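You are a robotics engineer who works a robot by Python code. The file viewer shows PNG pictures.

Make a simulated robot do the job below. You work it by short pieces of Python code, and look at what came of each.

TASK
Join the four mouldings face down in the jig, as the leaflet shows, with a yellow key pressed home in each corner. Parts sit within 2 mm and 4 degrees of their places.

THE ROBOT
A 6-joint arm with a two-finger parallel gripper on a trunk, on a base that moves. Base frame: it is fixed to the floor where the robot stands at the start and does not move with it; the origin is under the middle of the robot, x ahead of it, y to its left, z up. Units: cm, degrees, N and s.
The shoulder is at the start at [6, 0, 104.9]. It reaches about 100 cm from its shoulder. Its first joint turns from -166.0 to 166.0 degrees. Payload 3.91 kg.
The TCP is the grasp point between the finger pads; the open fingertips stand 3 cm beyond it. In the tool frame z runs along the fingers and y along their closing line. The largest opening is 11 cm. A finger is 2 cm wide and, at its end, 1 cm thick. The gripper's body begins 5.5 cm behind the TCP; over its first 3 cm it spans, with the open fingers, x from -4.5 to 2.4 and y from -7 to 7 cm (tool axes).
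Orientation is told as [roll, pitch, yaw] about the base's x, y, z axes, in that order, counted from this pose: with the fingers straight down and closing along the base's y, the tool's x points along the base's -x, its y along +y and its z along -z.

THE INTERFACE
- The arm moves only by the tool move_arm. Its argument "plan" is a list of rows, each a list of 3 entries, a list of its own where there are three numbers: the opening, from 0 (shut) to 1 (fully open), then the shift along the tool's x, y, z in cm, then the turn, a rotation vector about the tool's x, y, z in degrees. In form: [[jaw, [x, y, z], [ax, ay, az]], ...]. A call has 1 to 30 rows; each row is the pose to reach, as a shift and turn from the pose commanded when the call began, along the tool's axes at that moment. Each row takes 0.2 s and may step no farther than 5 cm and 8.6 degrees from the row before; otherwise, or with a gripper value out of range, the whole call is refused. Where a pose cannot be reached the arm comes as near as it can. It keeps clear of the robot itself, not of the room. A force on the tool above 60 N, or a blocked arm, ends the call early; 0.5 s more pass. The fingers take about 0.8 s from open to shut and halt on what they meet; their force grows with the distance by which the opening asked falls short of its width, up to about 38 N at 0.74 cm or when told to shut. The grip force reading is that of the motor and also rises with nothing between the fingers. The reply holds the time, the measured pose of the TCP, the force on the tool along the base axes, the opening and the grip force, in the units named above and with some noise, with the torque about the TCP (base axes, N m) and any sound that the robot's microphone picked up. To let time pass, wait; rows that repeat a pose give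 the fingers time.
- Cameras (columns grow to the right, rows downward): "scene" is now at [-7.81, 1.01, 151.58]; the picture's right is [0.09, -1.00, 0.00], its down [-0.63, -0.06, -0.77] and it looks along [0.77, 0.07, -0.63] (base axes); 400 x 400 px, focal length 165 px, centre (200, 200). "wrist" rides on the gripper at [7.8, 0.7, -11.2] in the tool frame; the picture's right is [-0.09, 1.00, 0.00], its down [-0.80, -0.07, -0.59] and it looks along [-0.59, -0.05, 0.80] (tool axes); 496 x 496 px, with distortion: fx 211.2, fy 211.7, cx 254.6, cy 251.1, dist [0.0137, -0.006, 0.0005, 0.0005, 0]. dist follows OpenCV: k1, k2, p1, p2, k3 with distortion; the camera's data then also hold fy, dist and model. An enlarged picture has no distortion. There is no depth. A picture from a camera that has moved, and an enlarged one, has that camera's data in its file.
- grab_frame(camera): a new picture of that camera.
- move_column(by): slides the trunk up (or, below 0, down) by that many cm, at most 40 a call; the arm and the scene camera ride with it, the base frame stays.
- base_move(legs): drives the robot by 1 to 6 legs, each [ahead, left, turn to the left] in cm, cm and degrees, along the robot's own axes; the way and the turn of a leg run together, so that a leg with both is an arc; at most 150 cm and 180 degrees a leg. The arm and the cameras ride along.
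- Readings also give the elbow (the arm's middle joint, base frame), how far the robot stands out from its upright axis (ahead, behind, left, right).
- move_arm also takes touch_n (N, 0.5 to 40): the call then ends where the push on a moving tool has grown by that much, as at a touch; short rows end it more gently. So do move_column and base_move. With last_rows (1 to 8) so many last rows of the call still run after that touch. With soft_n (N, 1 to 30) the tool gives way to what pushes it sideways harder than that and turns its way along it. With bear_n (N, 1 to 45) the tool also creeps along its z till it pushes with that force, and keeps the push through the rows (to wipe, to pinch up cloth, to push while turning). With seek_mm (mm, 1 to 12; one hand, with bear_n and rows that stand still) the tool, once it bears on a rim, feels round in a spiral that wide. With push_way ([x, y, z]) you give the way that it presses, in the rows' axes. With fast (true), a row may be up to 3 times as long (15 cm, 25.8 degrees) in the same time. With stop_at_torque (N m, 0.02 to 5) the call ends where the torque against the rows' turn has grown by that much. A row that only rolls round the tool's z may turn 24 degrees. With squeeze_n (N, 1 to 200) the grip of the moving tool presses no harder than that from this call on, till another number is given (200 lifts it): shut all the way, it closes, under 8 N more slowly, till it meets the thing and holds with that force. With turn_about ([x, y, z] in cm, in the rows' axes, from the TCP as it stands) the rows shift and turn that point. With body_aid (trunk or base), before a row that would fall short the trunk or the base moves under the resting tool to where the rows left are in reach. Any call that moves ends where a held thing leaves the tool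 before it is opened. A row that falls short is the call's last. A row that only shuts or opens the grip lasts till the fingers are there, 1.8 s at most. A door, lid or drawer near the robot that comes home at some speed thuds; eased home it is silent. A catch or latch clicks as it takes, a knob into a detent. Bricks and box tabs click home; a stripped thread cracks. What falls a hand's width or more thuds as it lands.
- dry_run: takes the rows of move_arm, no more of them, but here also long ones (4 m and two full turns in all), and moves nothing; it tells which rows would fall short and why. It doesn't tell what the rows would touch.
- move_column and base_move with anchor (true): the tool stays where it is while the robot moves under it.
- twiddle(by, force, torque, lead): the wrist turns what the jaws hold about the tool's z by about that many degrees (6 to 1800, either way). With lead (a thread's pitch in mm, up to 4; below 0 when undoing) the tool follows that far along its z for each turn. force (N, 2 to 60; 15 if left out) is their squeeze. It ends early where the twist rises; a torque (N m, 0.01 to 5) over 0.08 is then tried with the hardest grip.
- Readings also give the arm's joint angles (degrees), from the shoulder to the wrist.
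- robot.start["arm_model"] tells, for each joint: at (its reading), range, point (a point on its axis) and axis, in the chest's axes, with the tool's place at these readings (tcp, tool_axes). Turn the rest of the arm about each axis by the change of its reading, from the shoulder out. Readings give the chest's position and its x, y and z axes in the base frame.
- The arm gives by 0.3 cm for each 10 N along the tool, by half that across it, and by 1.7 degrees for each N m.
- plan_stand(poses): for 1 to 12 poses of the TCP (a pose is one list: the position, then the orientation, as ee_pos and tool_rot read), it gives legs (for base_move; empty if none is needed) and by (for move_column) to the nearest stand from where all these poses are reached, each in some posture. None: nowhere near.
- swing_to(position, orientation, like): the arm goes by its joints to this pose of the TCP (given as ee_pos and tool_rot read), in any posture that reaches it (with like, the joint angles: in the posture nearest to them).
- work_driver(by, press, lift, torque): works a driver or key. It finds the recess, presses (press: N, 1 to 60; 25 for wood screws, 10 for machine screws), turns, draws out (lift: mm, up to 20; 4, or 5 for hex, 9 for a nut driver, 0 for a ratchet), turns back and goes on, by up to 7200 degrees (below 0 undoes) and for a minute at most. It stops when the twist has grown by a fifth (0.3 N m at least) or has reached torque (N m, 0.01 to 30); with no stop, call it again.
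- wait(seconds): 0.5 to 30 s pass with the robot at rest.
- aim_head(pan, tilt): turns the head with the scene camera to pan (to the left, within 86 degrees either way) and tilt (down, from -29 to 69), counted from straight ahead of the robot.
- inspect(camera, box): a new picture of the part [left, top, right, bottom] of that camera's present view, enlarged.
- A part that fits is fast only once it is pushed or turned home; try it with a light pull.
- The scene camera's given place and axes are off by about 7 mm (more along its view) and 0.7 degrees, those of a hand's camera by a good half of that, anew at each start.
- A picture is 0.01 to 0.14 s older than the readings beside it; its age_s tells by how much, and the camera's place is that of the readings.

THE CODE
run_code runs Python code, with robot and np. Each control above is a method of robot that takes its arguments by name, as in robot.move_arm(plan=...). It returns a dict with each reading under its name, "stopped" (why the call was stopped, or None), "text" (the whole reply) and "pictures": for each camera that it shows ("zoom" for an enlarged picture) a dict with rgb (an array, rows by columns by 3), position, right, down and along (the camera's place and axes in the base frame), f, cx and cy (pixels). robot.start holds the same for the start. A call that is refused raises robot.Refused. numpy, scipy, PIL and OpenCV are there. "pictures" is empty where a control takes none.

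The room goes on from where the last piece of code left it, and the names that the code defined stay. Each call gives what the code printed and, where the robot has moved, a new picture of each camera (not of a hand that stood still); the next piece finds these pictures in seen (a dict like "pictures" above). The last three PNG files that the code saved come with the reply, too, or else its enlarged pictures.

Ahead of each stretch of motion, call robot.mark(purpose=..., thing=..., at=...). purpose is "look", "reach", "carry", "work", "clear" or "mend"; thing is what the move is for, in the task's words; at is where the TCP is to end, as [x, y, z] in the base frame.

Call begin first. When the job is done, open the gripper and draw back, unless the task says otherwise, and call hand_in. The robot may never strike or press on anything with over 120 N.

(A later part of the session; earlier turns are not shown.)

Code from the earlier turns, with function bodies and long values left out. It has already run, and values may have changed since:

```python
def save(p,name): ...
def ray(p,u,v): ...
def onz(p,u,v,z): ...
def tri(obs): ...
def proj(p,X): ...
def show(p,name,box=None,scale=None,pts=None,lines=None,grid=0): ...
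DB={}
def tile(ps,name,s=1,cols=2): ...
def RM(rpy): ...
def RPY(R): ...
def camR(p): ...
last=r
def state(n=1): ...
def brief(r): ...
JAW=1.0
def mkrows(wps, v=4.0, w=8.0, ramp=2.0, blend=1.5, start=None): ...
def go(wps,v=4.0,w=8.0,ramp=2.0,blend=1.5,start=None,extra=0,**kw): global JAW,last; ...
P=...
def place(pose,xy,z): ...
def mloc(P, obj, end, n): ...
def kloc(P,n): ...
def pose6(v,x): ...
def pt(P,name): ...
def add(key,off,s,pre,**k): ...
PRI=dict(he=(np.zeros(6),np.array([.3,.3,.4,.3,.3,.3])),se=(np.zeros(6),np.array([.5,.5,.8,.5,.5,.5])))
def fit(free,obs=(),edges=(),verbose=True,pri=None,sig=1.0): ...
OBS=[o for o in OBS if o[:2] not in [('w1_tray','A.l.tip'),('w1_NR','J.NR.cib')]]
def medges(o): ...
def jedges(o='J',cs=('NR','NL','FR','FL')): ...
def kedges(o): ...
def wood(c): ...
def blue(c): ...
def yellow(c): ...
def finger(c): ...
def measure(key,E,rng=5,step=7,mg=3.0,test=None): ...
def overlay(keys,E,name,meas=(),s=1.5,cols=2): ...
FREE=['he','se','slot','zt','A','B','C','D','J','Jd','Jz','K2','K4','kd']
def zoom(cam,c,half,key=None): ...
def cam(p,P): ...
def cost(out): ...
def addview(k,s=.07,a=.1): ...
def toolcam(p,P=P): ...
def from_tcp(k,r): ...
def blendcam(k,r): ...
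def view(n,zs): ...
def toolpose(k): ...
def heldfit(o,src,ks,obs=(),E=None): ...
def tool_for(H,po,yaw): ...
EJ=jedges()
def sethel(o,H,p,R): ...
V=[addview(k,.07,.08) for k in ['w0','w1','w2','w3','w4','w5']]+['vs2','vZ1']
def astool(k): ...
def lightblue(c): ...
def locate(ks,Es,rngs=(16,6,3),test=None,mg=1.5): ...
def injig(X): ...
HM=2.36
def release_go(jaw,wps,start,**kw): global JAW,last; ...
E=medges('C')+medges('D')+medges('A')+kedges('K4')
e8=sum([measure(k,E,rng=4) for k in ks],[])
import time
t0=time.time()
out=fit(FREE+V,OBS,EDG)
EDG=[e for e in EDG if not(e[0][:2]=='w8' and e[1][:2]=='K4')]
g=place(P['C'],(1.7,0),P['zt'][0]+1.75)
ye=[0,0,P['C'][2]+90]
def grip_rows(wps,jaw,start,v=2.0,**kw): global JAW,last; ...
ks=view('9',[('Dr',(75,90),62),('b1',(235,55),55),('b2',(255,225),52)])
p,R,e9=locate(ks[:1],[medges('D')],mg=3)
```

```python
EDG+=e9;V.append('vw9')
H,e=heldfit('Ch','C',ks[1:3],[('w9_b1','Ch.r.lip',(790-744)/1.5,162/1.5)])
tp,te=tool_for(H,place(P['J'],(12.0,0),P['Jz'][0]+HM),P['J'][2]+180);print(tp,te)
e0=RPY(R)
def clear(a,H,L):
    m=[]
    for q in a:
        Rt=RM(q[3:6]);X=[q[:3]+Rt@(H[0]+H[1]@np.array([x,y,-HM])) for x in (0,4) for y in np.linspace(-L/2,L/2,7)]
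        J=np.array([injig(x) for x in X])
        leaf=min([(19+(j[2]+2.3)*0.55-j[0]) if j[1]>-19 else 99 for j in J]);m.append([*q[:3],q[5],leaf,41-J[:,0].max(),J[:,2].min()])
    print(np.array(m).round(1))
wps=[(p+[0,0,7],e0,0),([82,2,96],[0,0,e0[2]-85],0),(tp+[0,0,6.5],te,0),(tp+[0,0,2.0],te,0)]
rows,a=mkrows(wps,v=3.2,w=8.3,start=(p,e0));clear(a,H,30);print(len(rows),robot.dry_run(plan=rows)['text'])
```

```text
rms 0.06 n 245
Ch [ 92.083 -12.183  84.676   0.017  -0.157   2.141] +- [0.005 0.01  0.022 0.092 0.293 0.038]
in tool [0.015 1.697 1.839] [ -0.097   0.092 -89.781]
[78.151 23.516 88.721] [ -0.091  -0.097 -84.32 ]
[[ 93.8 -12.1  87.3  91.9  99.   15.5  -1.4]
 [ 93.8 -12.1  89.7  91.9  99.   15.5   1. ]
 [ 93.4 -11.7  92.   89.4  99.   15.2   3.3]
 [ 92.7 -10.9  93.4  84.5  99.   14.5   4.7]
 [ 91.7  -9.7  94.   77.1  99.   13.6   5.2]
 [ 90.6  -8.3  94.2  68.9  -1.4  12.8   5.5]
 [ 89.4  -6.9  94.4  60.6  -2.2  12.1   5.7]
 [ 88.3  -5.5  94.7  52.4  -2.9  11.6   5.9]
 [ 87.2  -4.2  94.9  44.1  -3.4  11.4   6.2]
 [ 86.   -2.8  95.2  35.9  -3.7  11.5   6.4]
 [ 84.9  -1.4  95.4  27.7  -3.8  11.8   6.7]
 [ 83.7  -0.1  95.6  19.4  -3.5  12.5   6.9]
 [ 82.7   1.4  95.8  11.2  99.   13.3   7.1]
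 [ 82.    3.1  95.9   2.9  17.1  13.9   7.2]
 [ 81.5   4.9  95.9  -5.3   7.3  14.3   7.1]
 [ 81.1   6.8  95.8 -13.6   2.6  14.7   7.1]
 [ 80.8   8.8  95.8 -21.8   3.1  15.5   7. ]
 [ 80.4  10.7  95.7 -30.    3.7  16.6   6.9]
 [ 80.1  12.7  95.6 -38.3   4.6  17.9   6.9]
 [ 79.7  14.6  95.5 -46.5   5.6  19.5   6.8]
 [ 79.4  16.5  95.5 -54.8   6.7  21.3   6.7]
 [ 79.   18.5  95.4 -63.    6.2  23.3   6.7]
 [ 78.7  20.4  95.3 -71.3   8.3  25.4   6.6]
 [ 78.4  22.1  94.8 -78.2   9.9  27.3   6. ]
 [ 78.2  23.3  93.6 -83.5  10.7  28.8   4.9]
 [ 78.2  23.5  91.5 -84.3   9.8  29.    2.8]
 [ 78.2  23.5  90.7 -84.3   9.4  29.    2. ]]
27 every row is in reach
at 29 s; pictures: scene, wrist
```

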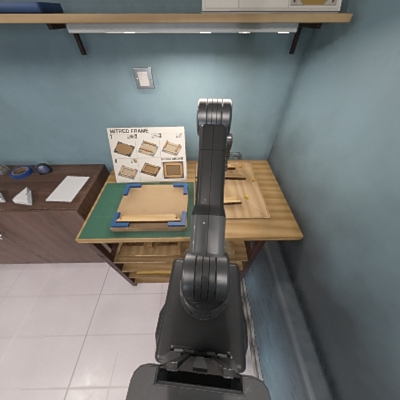

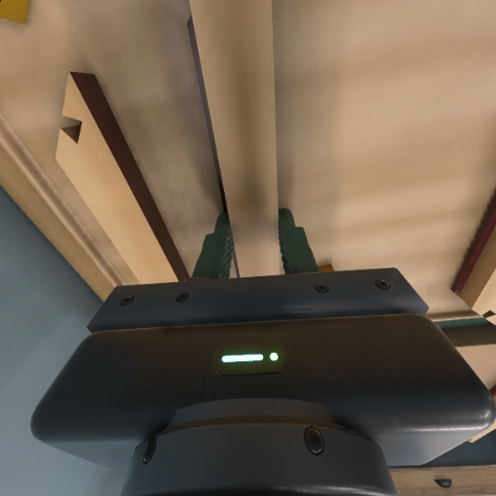

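```python
wps=[(p+[0,0,7],e0,0),([75,-6,96],[0,0,e0[2]-75],0),(tp+[0,0,6.5],te,0),(tp+[0,0,2.0],te,0)]
rows,a=mkrows(wps,v=3.2,w=8.3,start=(p,e0));clear(a,H,30);print(len(rows),robot.dry_run(plan=rows)['text'])
```

```text
[[ 93.8 -12.1  87.3  91.9  99.   15.5  -1.4]
 [ 93.8 -12.1  89.7  91.9  99.   15.5   1. ]
 [ 93.1 -11.9  92.   89.4  99.   15.5   3.3]
 [ 91.9 -11.5  93.5  84.5  99.   15.4   4.7]
 [ 90.1 -10.9  94.   77.1  99.   15.4   5.3]
 [ 88.  -10.2  94.3  68.9  99.   15.5   5.6]
 [ 85.9  -9.6  94.6  60.6  99.   15.8   5.8]
 [ 83.9  -8.9  94.8  52.4  99.   16.4   6.1]
 [ 81.8  -8.2  95.1  44.1  99.   17.1   6.4]
 [ 79.7  -7.5  95.4  35.9  99.   18.2   6.6]
 [ 77.7  -6.9  95.6  27.7  99.   19.5   6.9]
 [ 76.2  -5.8  95.8  19.4  99.   20.5   7.1]
 [ 75.5  -4.1  95.9  11.2  99.   21.1   7.2]
 [ 75.4  -1.9  95.9   2.9  99.   21.    7.1]
 [ 75.7   0.5  95.8  -5.3  33.1  20.5   7.1]
 [ 75.9   2.9  95.8 -13.6  17.6  20.3   7. ]
 [ 76.2   5.3  95.7 -21.8  12.4  20.4   7. ]
 [ 76.5   7.7  95.6 -30.   12.   20.8   6.9]
 [ 76.7  10.1  95.6 -38.3   8.2  21.5   6.8]
 [ 77.   12.5  95.5 -46.5   8.5  22.5   6.8]
 [ 77.2  14.9  95.4 -54.8   9.1  23.6   6.7]
 [ 77.5  17.3  95.4 -63.    9.7  25.    6.7]
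 [ 77.7  19.7  95.3 -71.3   9.3  26.5   6.6]
 [ 78.   21.7  94.8 -78.2  10.4  27.8   6. ]
 [ 78.1  23.3  93.6 -83.5  10.8  28.8   4.9]
 [ 78.2  23.5  91.5 -84.3   9.8  29.    2.8]
 [ 78.2  23.5  90.7 -84.3   9.4  29.    2. ]]
27 every row is in reach
at 29 s; pictures: scene, wrist
```

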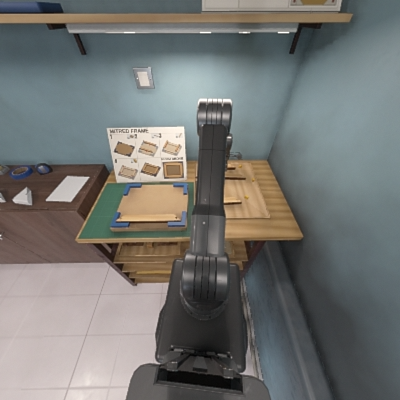

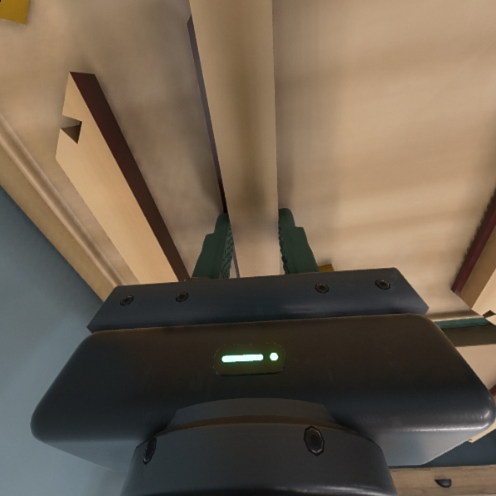

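```python
wps=[(g+[0,0,7],ye,0),([75,-6,96],[0,0,e0[2]-75],0),(tp+[0,0,6.5],te,0),(tp+[0,0,2.4],te,0)]
robot.mark(purpose='carry',thing='second long moulding',at=tp.round(1).tolist())
go(wps,v=3.2,w=8.3,start=(g,ye))
ks=view('10',[('j',(290,45),45),('b1',(235,55),55),('b2',(255,225),52),('j2',(70,300),50)])
P['B2']=np.array([*place(P['J'],(-12.04,0.04),P['Jz'][0]+HM),0,0,P['J'][2]])
p,R=toolpose(ks[0]);sethel('Ch',H,p,R)
def sides(o): return [(o+'.l.tip',o+'.r.tip'),(o+'.l.inn',o+'.r.inn'),(o+'.l.lip',o+'.r.lip')]
overlay(ks,EJ+sides('Ch')+medges('B2'),'a.png')
```

```text
t 35.1 pos [78.13, 23.62, 91.1] rot [-0.2, -0.2, -84.0] F [0.2, -0.3, -1.3] T [0.01, 0.02, 0.03] w 3.31 ff 38.0 stop None
    joint angles: [-38.1, 50.2, 0.0, 74.2, 0.0, 55.8, 122.2]
    joints allow a turn about the tool's z of: [50.0, -290.0]
at 35 s; pictures: scene, wrist, a.png
```

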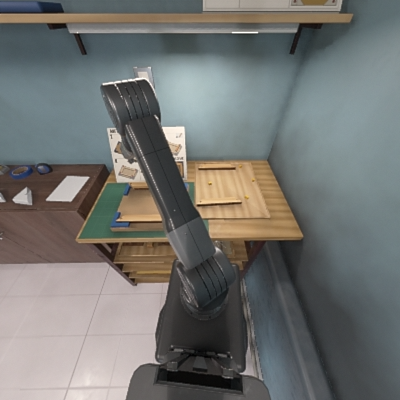

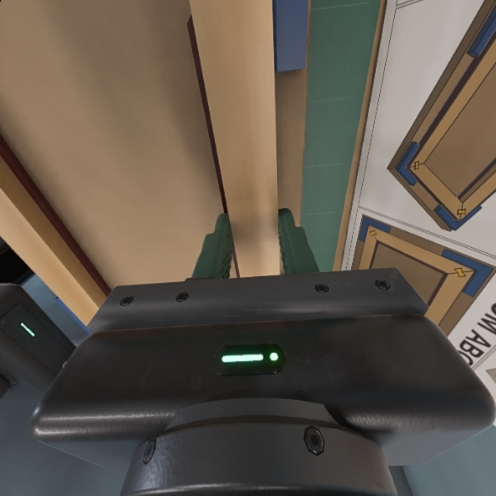

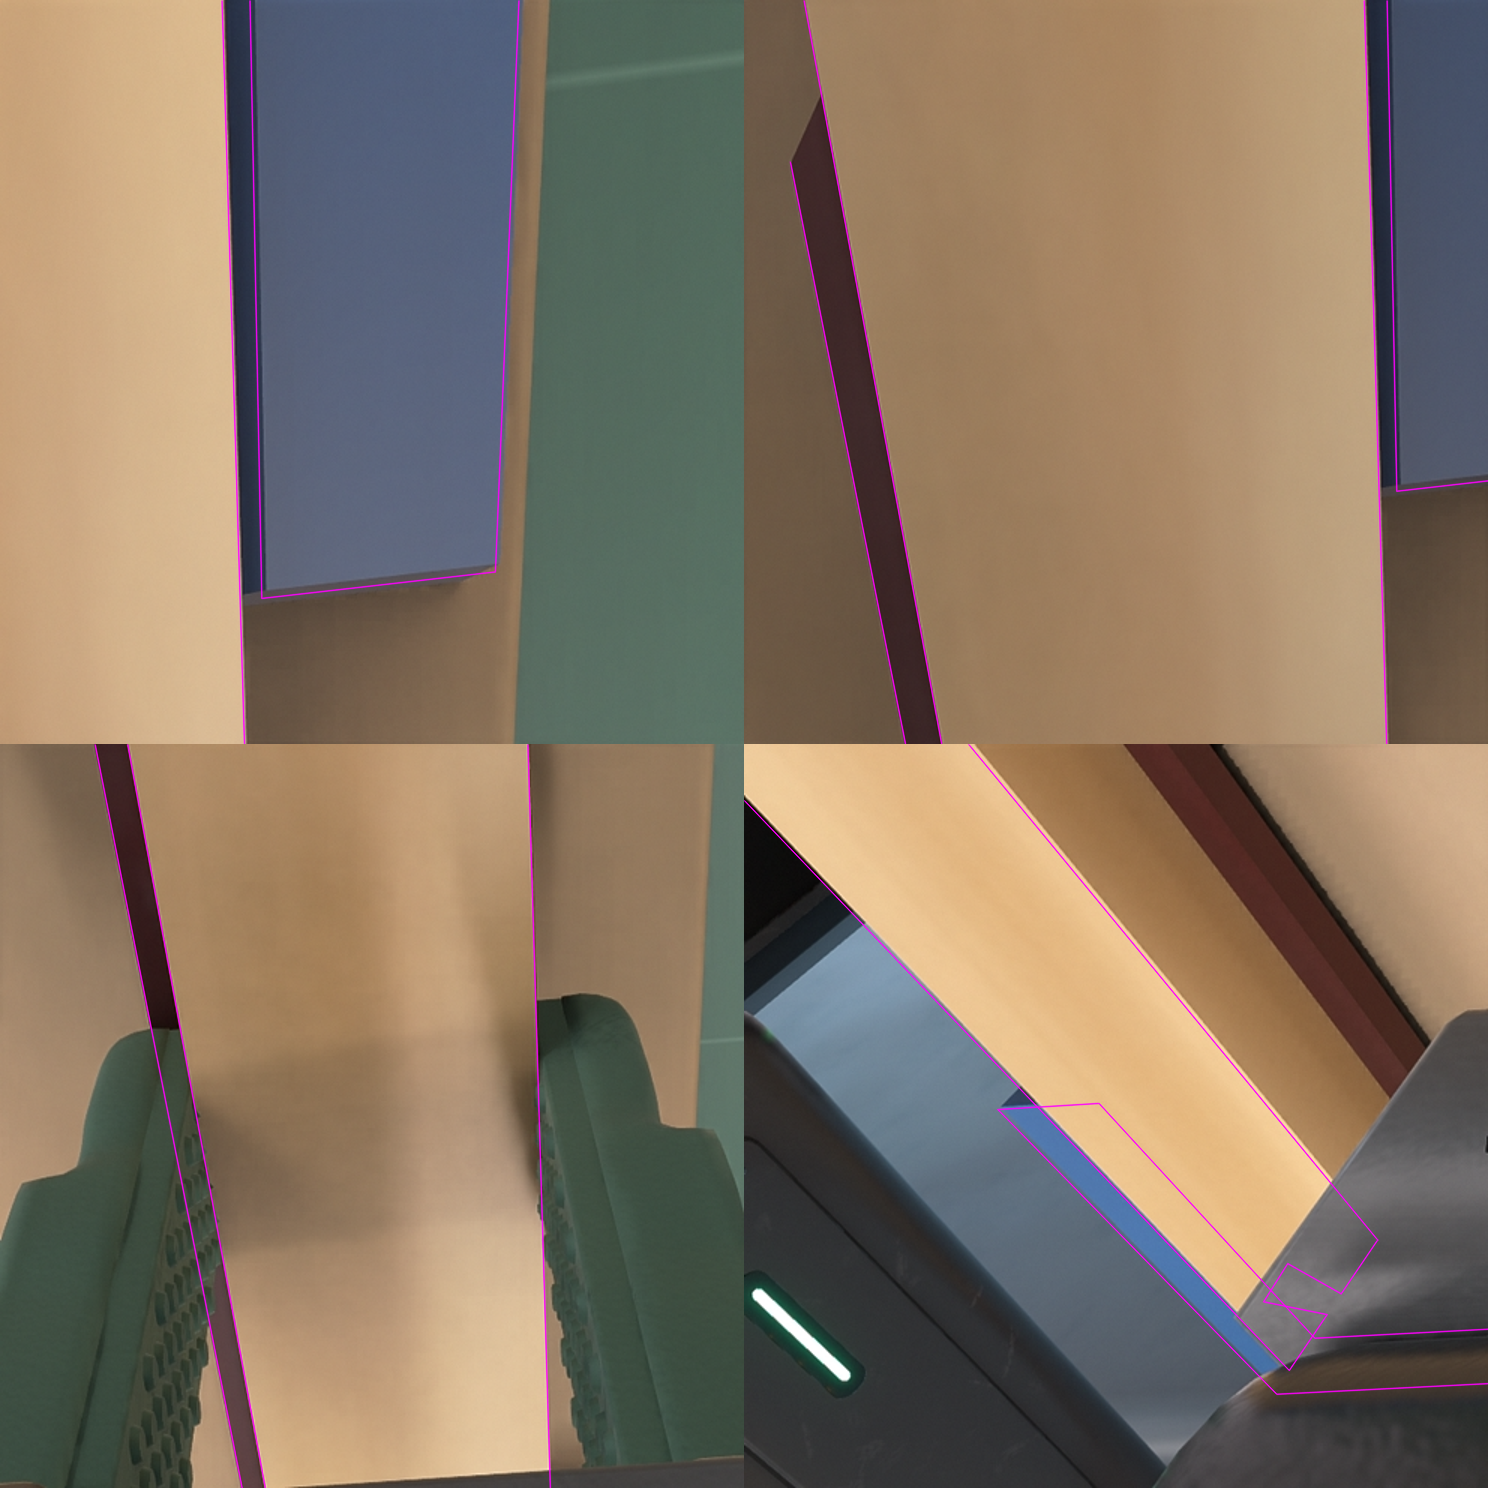

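```python
p,R,e10=locate([ks[0],ks[3]],[jedges(cs=['FL'])[:3],jedges(cs=['NR'])[:2]],rngs=(8,3))
EDG+=e10;V.append('vw10')
sethel('Ch',H,p,R);print(injig(P['Ch']),P['Ch'][3:]-[0,0,P['J'][2]-180])
t1,te=tool_for(H,place(P['J'],(11.99,0),P['Jz'][0]+HM+1.5),P['J'][2]+180)
t2,te=tool_for(H,place(P['J'],(12.0,0),P['Jz'][0]+HM+0.3),P['J'][2]+180)
t3,te=tool_for(H,place(P['J'],(12.07,0),P['Jz'][0]+HM-0.08),P['J'][2]+180)
assert np.linalg.norm((t1-p)[:2])<.4
go([(t1,te,0),(t2,te,0),(t3,te,0)],v=0.45,ramp=1,blend=.3,start=(p,RPY(R)),touch_n=10,extra=1)
ks=view('11',[('j',(295,45),45),('b1',(235,55),55),('j2',(55,315),42)])
p,R,e11=locate([ks[0],ks[2]],[jedges(cs=['FL'])[:2],jedges(cs=['NR'])[:2]],rngs=(12,3))
sethel('Ch',H,p,R);print(injig(P['Ch']),P['Ch'][3:]-[0,0,P['J'][2]-180])
overlay(ks,EJ+sides('Ch')+medges('B2'),'a.png',e11,s=1)
```

```text
rms 0.09 n 174
vw10 [-0.027 -0.043  0.023 -0.009  0.006 -0.009] +- [0.023 0.021 0.03  0.068 0.068 0.028]
tool [78.114 23.596 91.157] [ -0.239  -0.16  -83.975]
[11.967  0.091  4.792] [ 0.063 -0.147  0.345]
t 37.0 pos [78.26, 23.47, 88.69] rot [0.1, -0.1, -84.3] F [-0.6, 0.7, -0.9] T [-0.02, -0.04, 0.28] w 3.31 ff 37.3 stop None
    joint angles: [-38.0, 52.3, 0.0, 74.9, -0.1, 52.7, 122.5]
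    joints allow a turn about the tool's z of: [50.0, -290.0]
rms 0.09 n 121
vw11 [-0.058 -0.033  0.022 -0.015  0.027 -0.006] +- [0.025 0.02  0.035 0.072 0.076 0.023]
tool [78.207 23.472 88.732] [  0.066  -0.088 -84.289]
[12.057 -0.049  2.376] [-0.008  0.157  0.031]
at 37 s; pictures: scene, wrist, a.png
```

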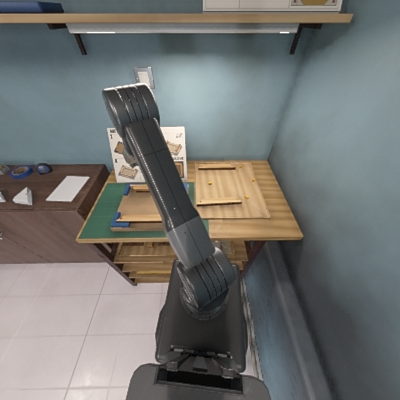

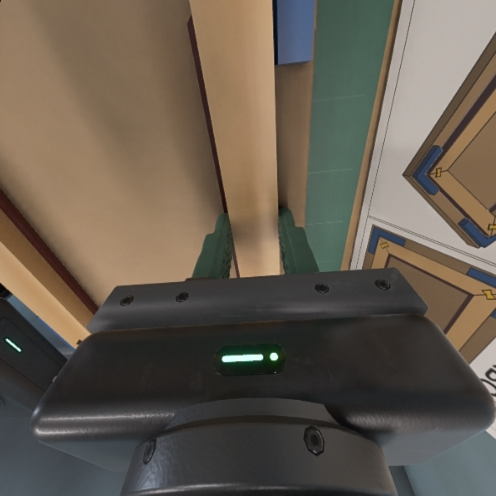

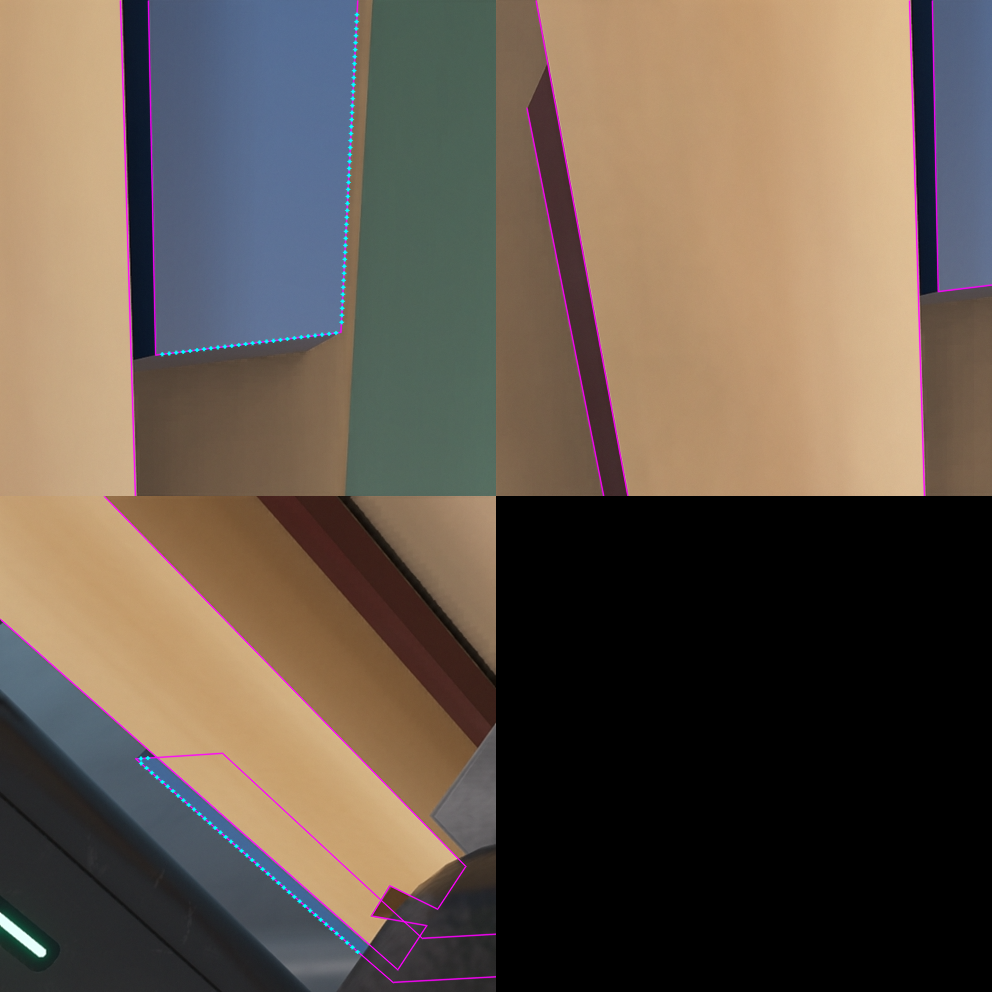

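```python
EDG+=e11;V.append('vw11')
P['C2']=np.array([*place(P['J'],(12.04,-0.04),P['Jz'][0]+HM),0,0,P['J'][2]-180])
g=place(P['A'],(1.7,0),P['zt'][0]+1.8);ye=[0,0,P['A'][2]-90]
robot.mark(purpose='reach',thing='short moulding',at=g.round(1).tolist())
e0=RPY(R)-[0,0,.3]
release_go(0.48,[(p+[0,0,6],e0,.48),(g+[0,0,7.5],ye,.48),(g+[0,0,4.5],ye,.48)],(p,e0),v=3.8)
ks=view('12',[('Al',(235,65),62),('F',(254,232),62)])
c=cam(DB[ks[0]],P);W=dict(robot.grab_frame(camera='wrist')['pictures']['wrist'])
def px(X): return proj(cam(W,P),X)[0]
print(px(pt(P,'D.l.n1')),px(pt(P,'K2.t1')))
ks+=view('12',[('K2',px(pt(P,'K2.t1')),42),('D',px(pt(P,'D.r.n1')),50)])
E=medges('A')+medges('D')+kedges('K2')
overlay(ks,E,'a.png')
zoom('scene',(150,207),42,'s12_jig');tile([DB['s12_jig']],'b.png',2.5,1)
```

```text
t 41.5 pos [72.99, -11.19, 90.82] rot [0.0, 0.2, -81.0] F [-0.2, 0.3, -0.1] T [0.0, -0.04, 0.02] w 5.31 ff 0.0 stop None
    joint angles: [-2.2, 38.7, 0.0, 99.3, 0.1, 41.9, 83.3]
    joints allow a turn about the tool's z of: [90.0, -250.0]
[667.385  76.914] [430.036 154.3  ]
at 42 s; pictures: scene, wrist, a.png, b.png
```

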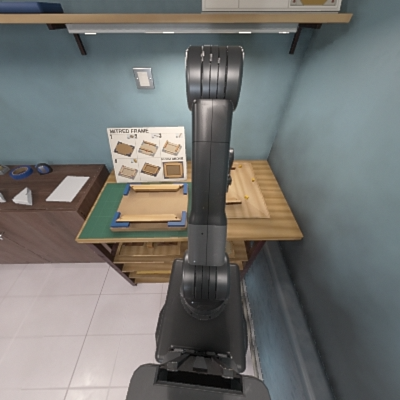

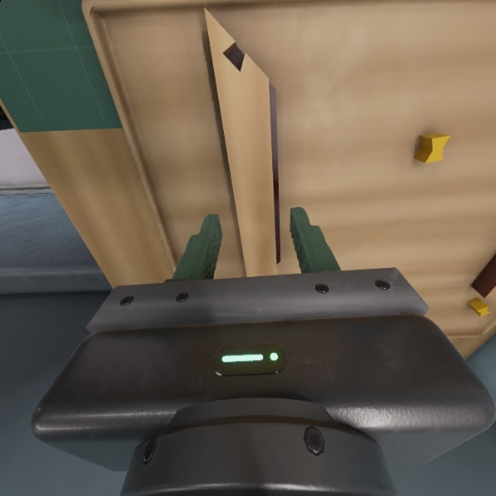

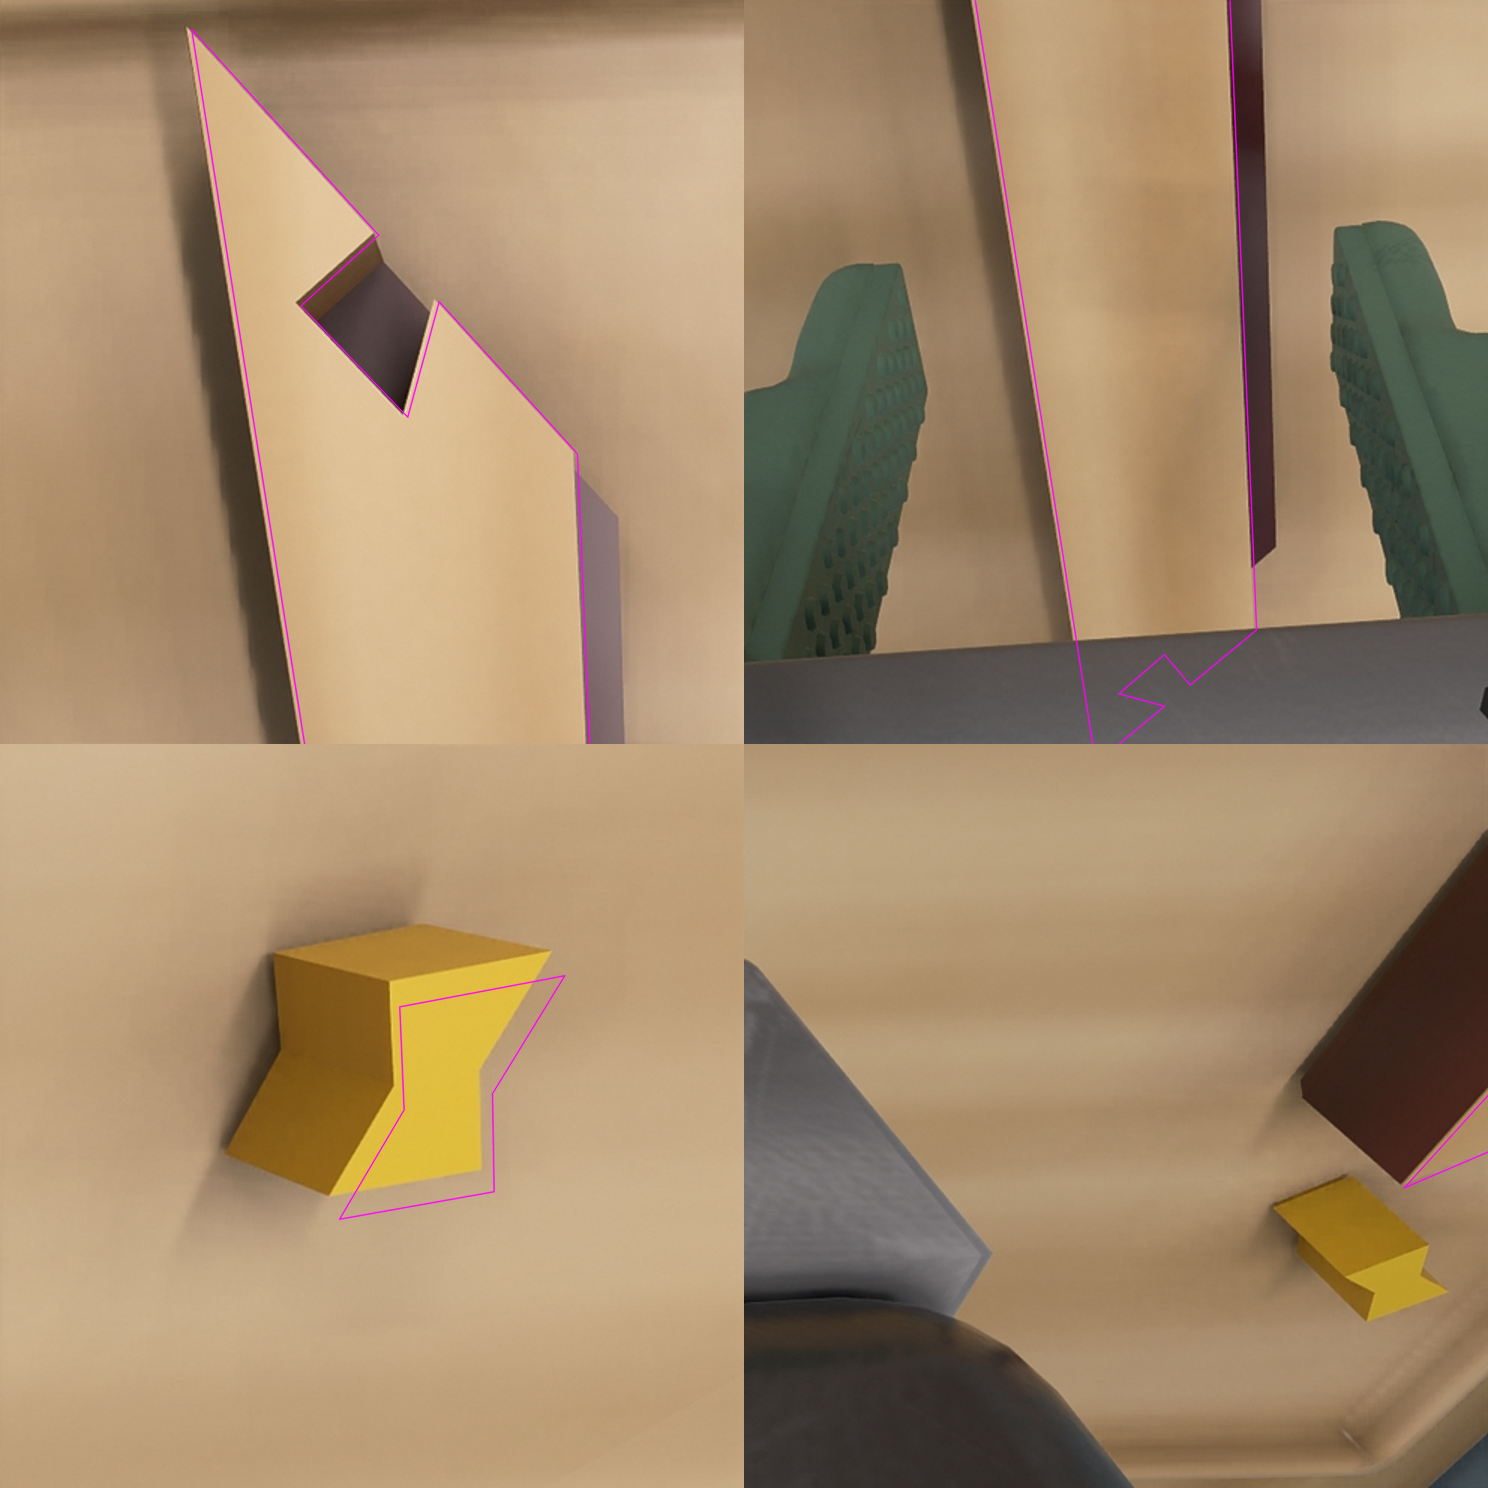

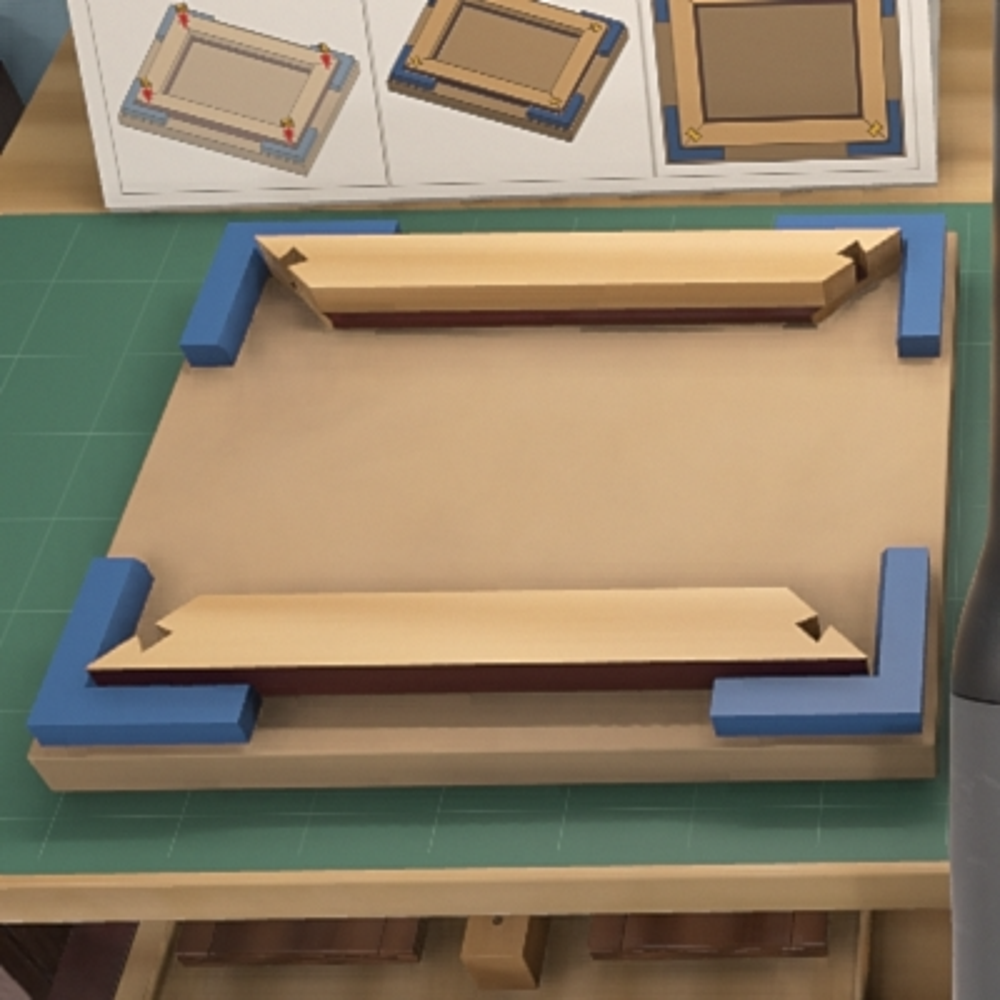

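```python
_pt=pt
P['kz']=np.array([-0.76])
def pt(P,name):
    if name[0]=='K':
        obj,n=name.split('.')
        if len(P[obj])==3:
            x=kloc(P,n);return place(P[obj],x,P['zt'][0]+P['kz'][0]+x[2])
    return _pt(P,name)
add('w12_K2',(0,744),1.5,'K2',t0=(389,981),t1=(394,1086),t2=(329,1196),t3=(482,1169),t4=(479,1070),t5=(552,950),b0=(273,953),b1=(280,1050),b2=(225,1153),b5=(425,923))
EDG=[e for e in EDG if not(e[0][:2]=='w3' and e[1][0]=='K')]
addview('w12',.09,.08);V.append('vw12');FREE.append('kz')
e12=sum([measure(k,medges('A'),rng=5) for k in ks[:2]],[])
fit(FREE+V,OBS,EDG+e12,verbose=False)
e12=sum([measure(k,E,rng=3) for k in ks[:3]],[])+measure('w8_K4',kedges('K4'),rng=3);EDG+=e12
out=fit(FREE+V,OBS,EDG);print(cost(out))
p,R=toolpose(ks[0]);print(p,RPY(R))
g=place(P['A'],(1.7,0),P['zt'][0]+1.8);ye=[0,0,P['A'][2]-90]
assert np.linalg.norm((g-p)[:2])<.6
grip_rows([(g,ye,0.48)],0.0,(p,RPY(R)))
ks=view('13',[('b1',(240,55),55),('b2',(255,225),52)])
W=dict(robot.grab_frame(camera='wrist')['pictures']['wrist'])
ks+=view('13',[('K2',px(pt(P,'K2.t1')),42)])
overlay(ks,E+sides('A'),'a.png')
```

```text
rms 0.16 n 5419
he [-0.    -0.112 -0.283 -0.143  0.127  0.167] +- [0.023 0.148 0.197 0.044 0.049 0.057]
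se [ 0.281  0.078 -0.06  -0.542  0.113  0.059] +- [0.217 0.253 0.183 0.143 0.135 0.107]
slot [2.542 0.382 0.683 0.919] +- [0.002 0.002 0.002 0.002]
zt [84.677] +- [0.245]
A [ 71.41  -11.304   9.282] +- [0.034 0.033 0.067]
B [ 81.129 -14.003   6.021] +- [0.036 0.034 0.066]
C [ 92.132 -12.171   2.205] +- [0.036 0.039 0.071]
D [100.937  -9.533   5.839] +- [0.035 0.045 0.074]
J [67.909 22.482  5.904] +- [0.034 0.03  0.063]
Jd [12.053 15.054  0.293  1.961  6.052] +- [0.018 0.02  0.015 0.015 0.016]
Jz [84.513  1.466] +- [0.248 0.027]
K2 [ 87.201  -5.725 104.209] +- [0.033 0.037 0.193]
K4 [105.126 -24.748 136.805] +- [0.047 0.049 0.19 ]
kd [0.903 0.356 0.655 1.606] +- [0.002 0.003 0.003 0.012]
Bt [  -0.002    1.693    1.757 -179.953    0.005  -90.082] +- [0.3   0.018 0.246 0.256 0.3   0.07 ]
kz [-0.686] +- [0.022]
vw0 [-0.039 -0.016 -0.017 -0.013  0.03   0.005] +- [0.075 0.067 0.084 0.072 0.072 0.077]
vw1 [-0.011  0.01   0.009 -0.026  0.062  0.012] +- [0.048 0.042 0.042 0.045 0.054 0.032]
vw2 [ 0.012 -0.075 -0.017  0.069  0.054 -0.072] +- [0.038 0.044 0.032 0.052 0.043 0.033]
vw3 [-0.015 -0.059 -0.007 -0.017  0.049 -0.004] +- [0.037 0.042 0.03  0.06  0.049 0.035]
vw4 [-0.007  0.028  0.02   0.015 -0.022  0.03 ] +- [0.04  0.042 0.031 0.071 0.063 0.067]
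vw5 [ 0.105  0.085 -0.066 -0.005 -0.008 -0.006] +- [0.044 0.043 0.04  0.069 0.07  0.035]
vs2 [-0.005 -0.005 -0.024 -0.02   0.043 -0.01 ] +- [0.068 0.067 0.071 0.081 0.084 0.085]
vZ1 [-0.009  0.     0.022  0.007 -0.026  0.012] +- [0.069 0.068 0.07  0.084 0.082 0.081]
vw6 [ 0.103  0.031  0.02   0.015 -0.037  0.035] +- [0.046 0.042 0.043 0.071 0.079 0.036]
vw7 [ 0.032  0.013  0.075  0.021 -0.037  0.041] +- [0.044 0.042 0.044 0.072 0.079 0.036]
vw8 [-0.064  0.123 -0.052  0.011  0.025 -0.005] +- [0.037 0.047 0.031 0.06  0.05  0.033]
vw9 [-0.023 -0.076 -0.022 -0.027  0.015  0.006] +- [0.046 0.049 0.051 0.079 0.077 0.071]
vw10 [-0.016 -0.015  0.022 -0.009  0.008 -0.01 ] +- [0.044 0.048 0.041 0.07  0.07  0.038]
vw11 [-0.049 -0.004  0.024 -0.011  0.024 -0.006] +- [0.045 0.047 0.043 0.072 0.076 0.036]
vw12 [ 0.054  0.006  0.008 -0.001 -0.038 -0.005] +- [0.047 0.053 0.038 0.073 0.073 0.043]
121.50678483968758
[ 73.11  -11.146  90.855] [  0.055   0.131 -81.029]
t 43.8 pos [73.09, -10.95, 86.54] rot [-0.1, 0.1, -80.5] F [0.1, -0.2, 2.4] T [-0.08, 0.04, -0.03] w 3.32 ff 37.9 stop None
    joint angles: [-2.4, 44.0, 0.0, 100.2, 0.2, 35.9, 82.9]
    joints allow a turn about the tool's z of: [90.0, -250.0]
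at 44 s; pictures: scene, wrist, a.png
```

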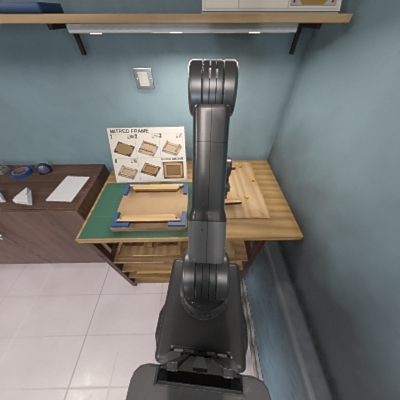

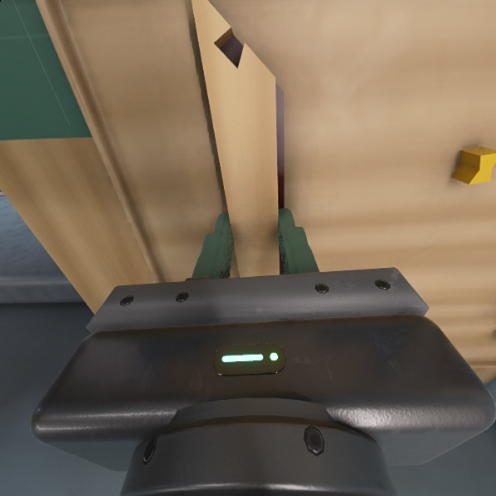

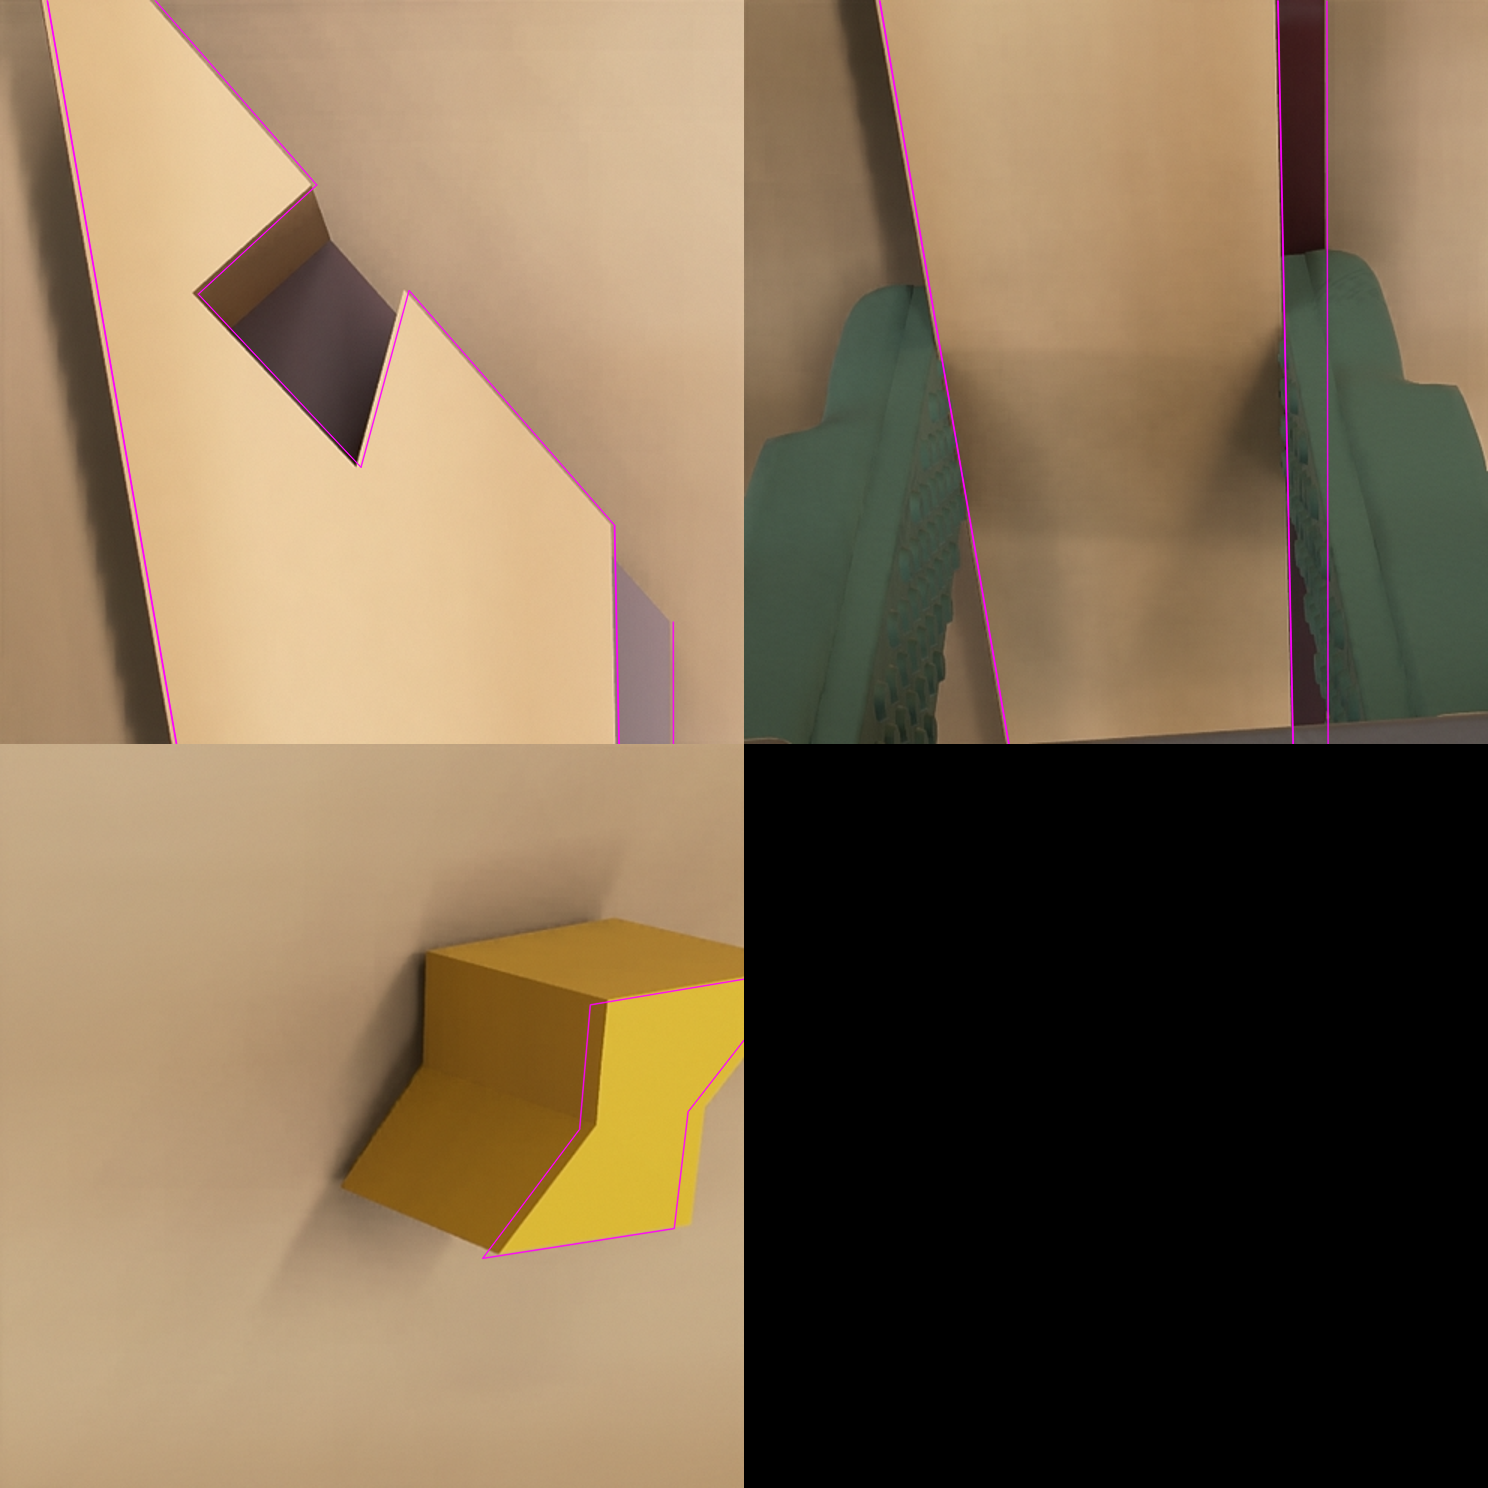

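```python
p,R,e13=locate([ks[2]],[kedges('K2')],rngs=(14,6,3),mg=3)
H,e=heldfit('Ah','A',ks[:2],E=medges('Ah'))
tp,te=tool_for(H,place(P['J'],(0,-15.25),P['Jz'][0]+HM),P['J'][2]+90);print(tp,te)
wps=[(g+[0,0,7.5],ye,0),(tp+[0,0,6.5],te,0),(tp+[0,0,3.0],te,0)]
rows,a=mkrows(wps,v=3.2,w=8.3,start=(g,ye));clear(a,H,24);t=robot.dry_run(plan=rows)['text'];print(len(rows),t);assert 'every' in t
robot.mark(purpose='carry',thing='short moulding',at=tp.round(1).tolist())
go(wps,v=3.2,w=8.3,start=(g,ye))
ks=view('14',[('j',(175,75),75),('b1',(240,55),55),('b2',(255,225),52),('B',(330,60),60)])
p,R=toolpose(ks[0]);sethel('Ah',H,p,R)
overlay(ks,EJ+medges('Ah')+medges('B2')+medges('C2'),'a.png')
```

```text
rms 0.13 n 75
vw13 [-0.056 -0.04  -0.03  -0.005  0.016 -0.015] +- [0.046 0.028 0.047 0.076 0.075 0.075]
tool [ 73.001 -11.013  86.529] [ -0.144   0.049 -80.507]
rms 0.09 n 294
Ah [ 71.324 -11.347  84.679  -0.016  -0.087   9.313] +- [0.006 0.004 0.02  0.091 0.459 0.036]
in tool [-0.055 -1.705  1.855] [-0.065 -0.231 89.82 ]
[69.244  9.01  88.722] [-0.23   0.066  6.084]
[[ 73.1 -11.   87.3 -80.7  99.   36.3  -1.5]
 [ 73.1 -11.   89.7 -80.7  99.   36.3   0.9]
 [ 73.  -10.6  92.1 -78.8  99.   36.    3.4]
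 [ 72.8  -9.5  93.6 -74.3  99.   35.1   4.9]
 [ 72.5  -7.9  94.2 -67.2  23.1  33.9   5.4]
 [ 72.1  -6.   94.3 -59.   25.   32.6   5.6]
 [ 71.8  -4.1  94.4 -50.7  24.7  31.4   5.7]
 [ 71.4  -2.2  94.5 -42.5  26.1  30.4   5.8]
 [ 71.   -0.3  94.6 -34.3  24.3  29.6   5.9]
 [ 70.7   1.6  94.8 -26.   25.1  29.    6. ]
 [ 70.3   3.5  94.9 -17.8  18.6  28.6   6.2]
 [ 69.9   5.4  95.   -9.6  11.2  28.5   6.3]
 [ 69.6   7.2  94.9  -1.9  11.3  28.6   6.1]
 [ 69.3   8.6  94.2   4.3  11.2  28.9   5.5]
 [ 69.2   9.   92.5   6.1  10.4  29.    3.8]
 [ 69.2   9.   91.7   6.1   9.9  29.    3. ]]
16 every row is in reach
t 47.5 pos [69.08, 9.26, 91.93] rot [-0.4, -0.1, 6.2] F [-0.3, 0.2, -1.4] T [-0.03, -0.01, -0.01] w 3.32 ff 37.7 stop None
    joint angles: [-30.4, 36.5, 0.0, 101.4, -0.5, 42.2, 24.7]
    joints allow a turn about the tool's z of: [140.0, -190.0]
at 48 s; pictures: scene, wrist, a.png
```

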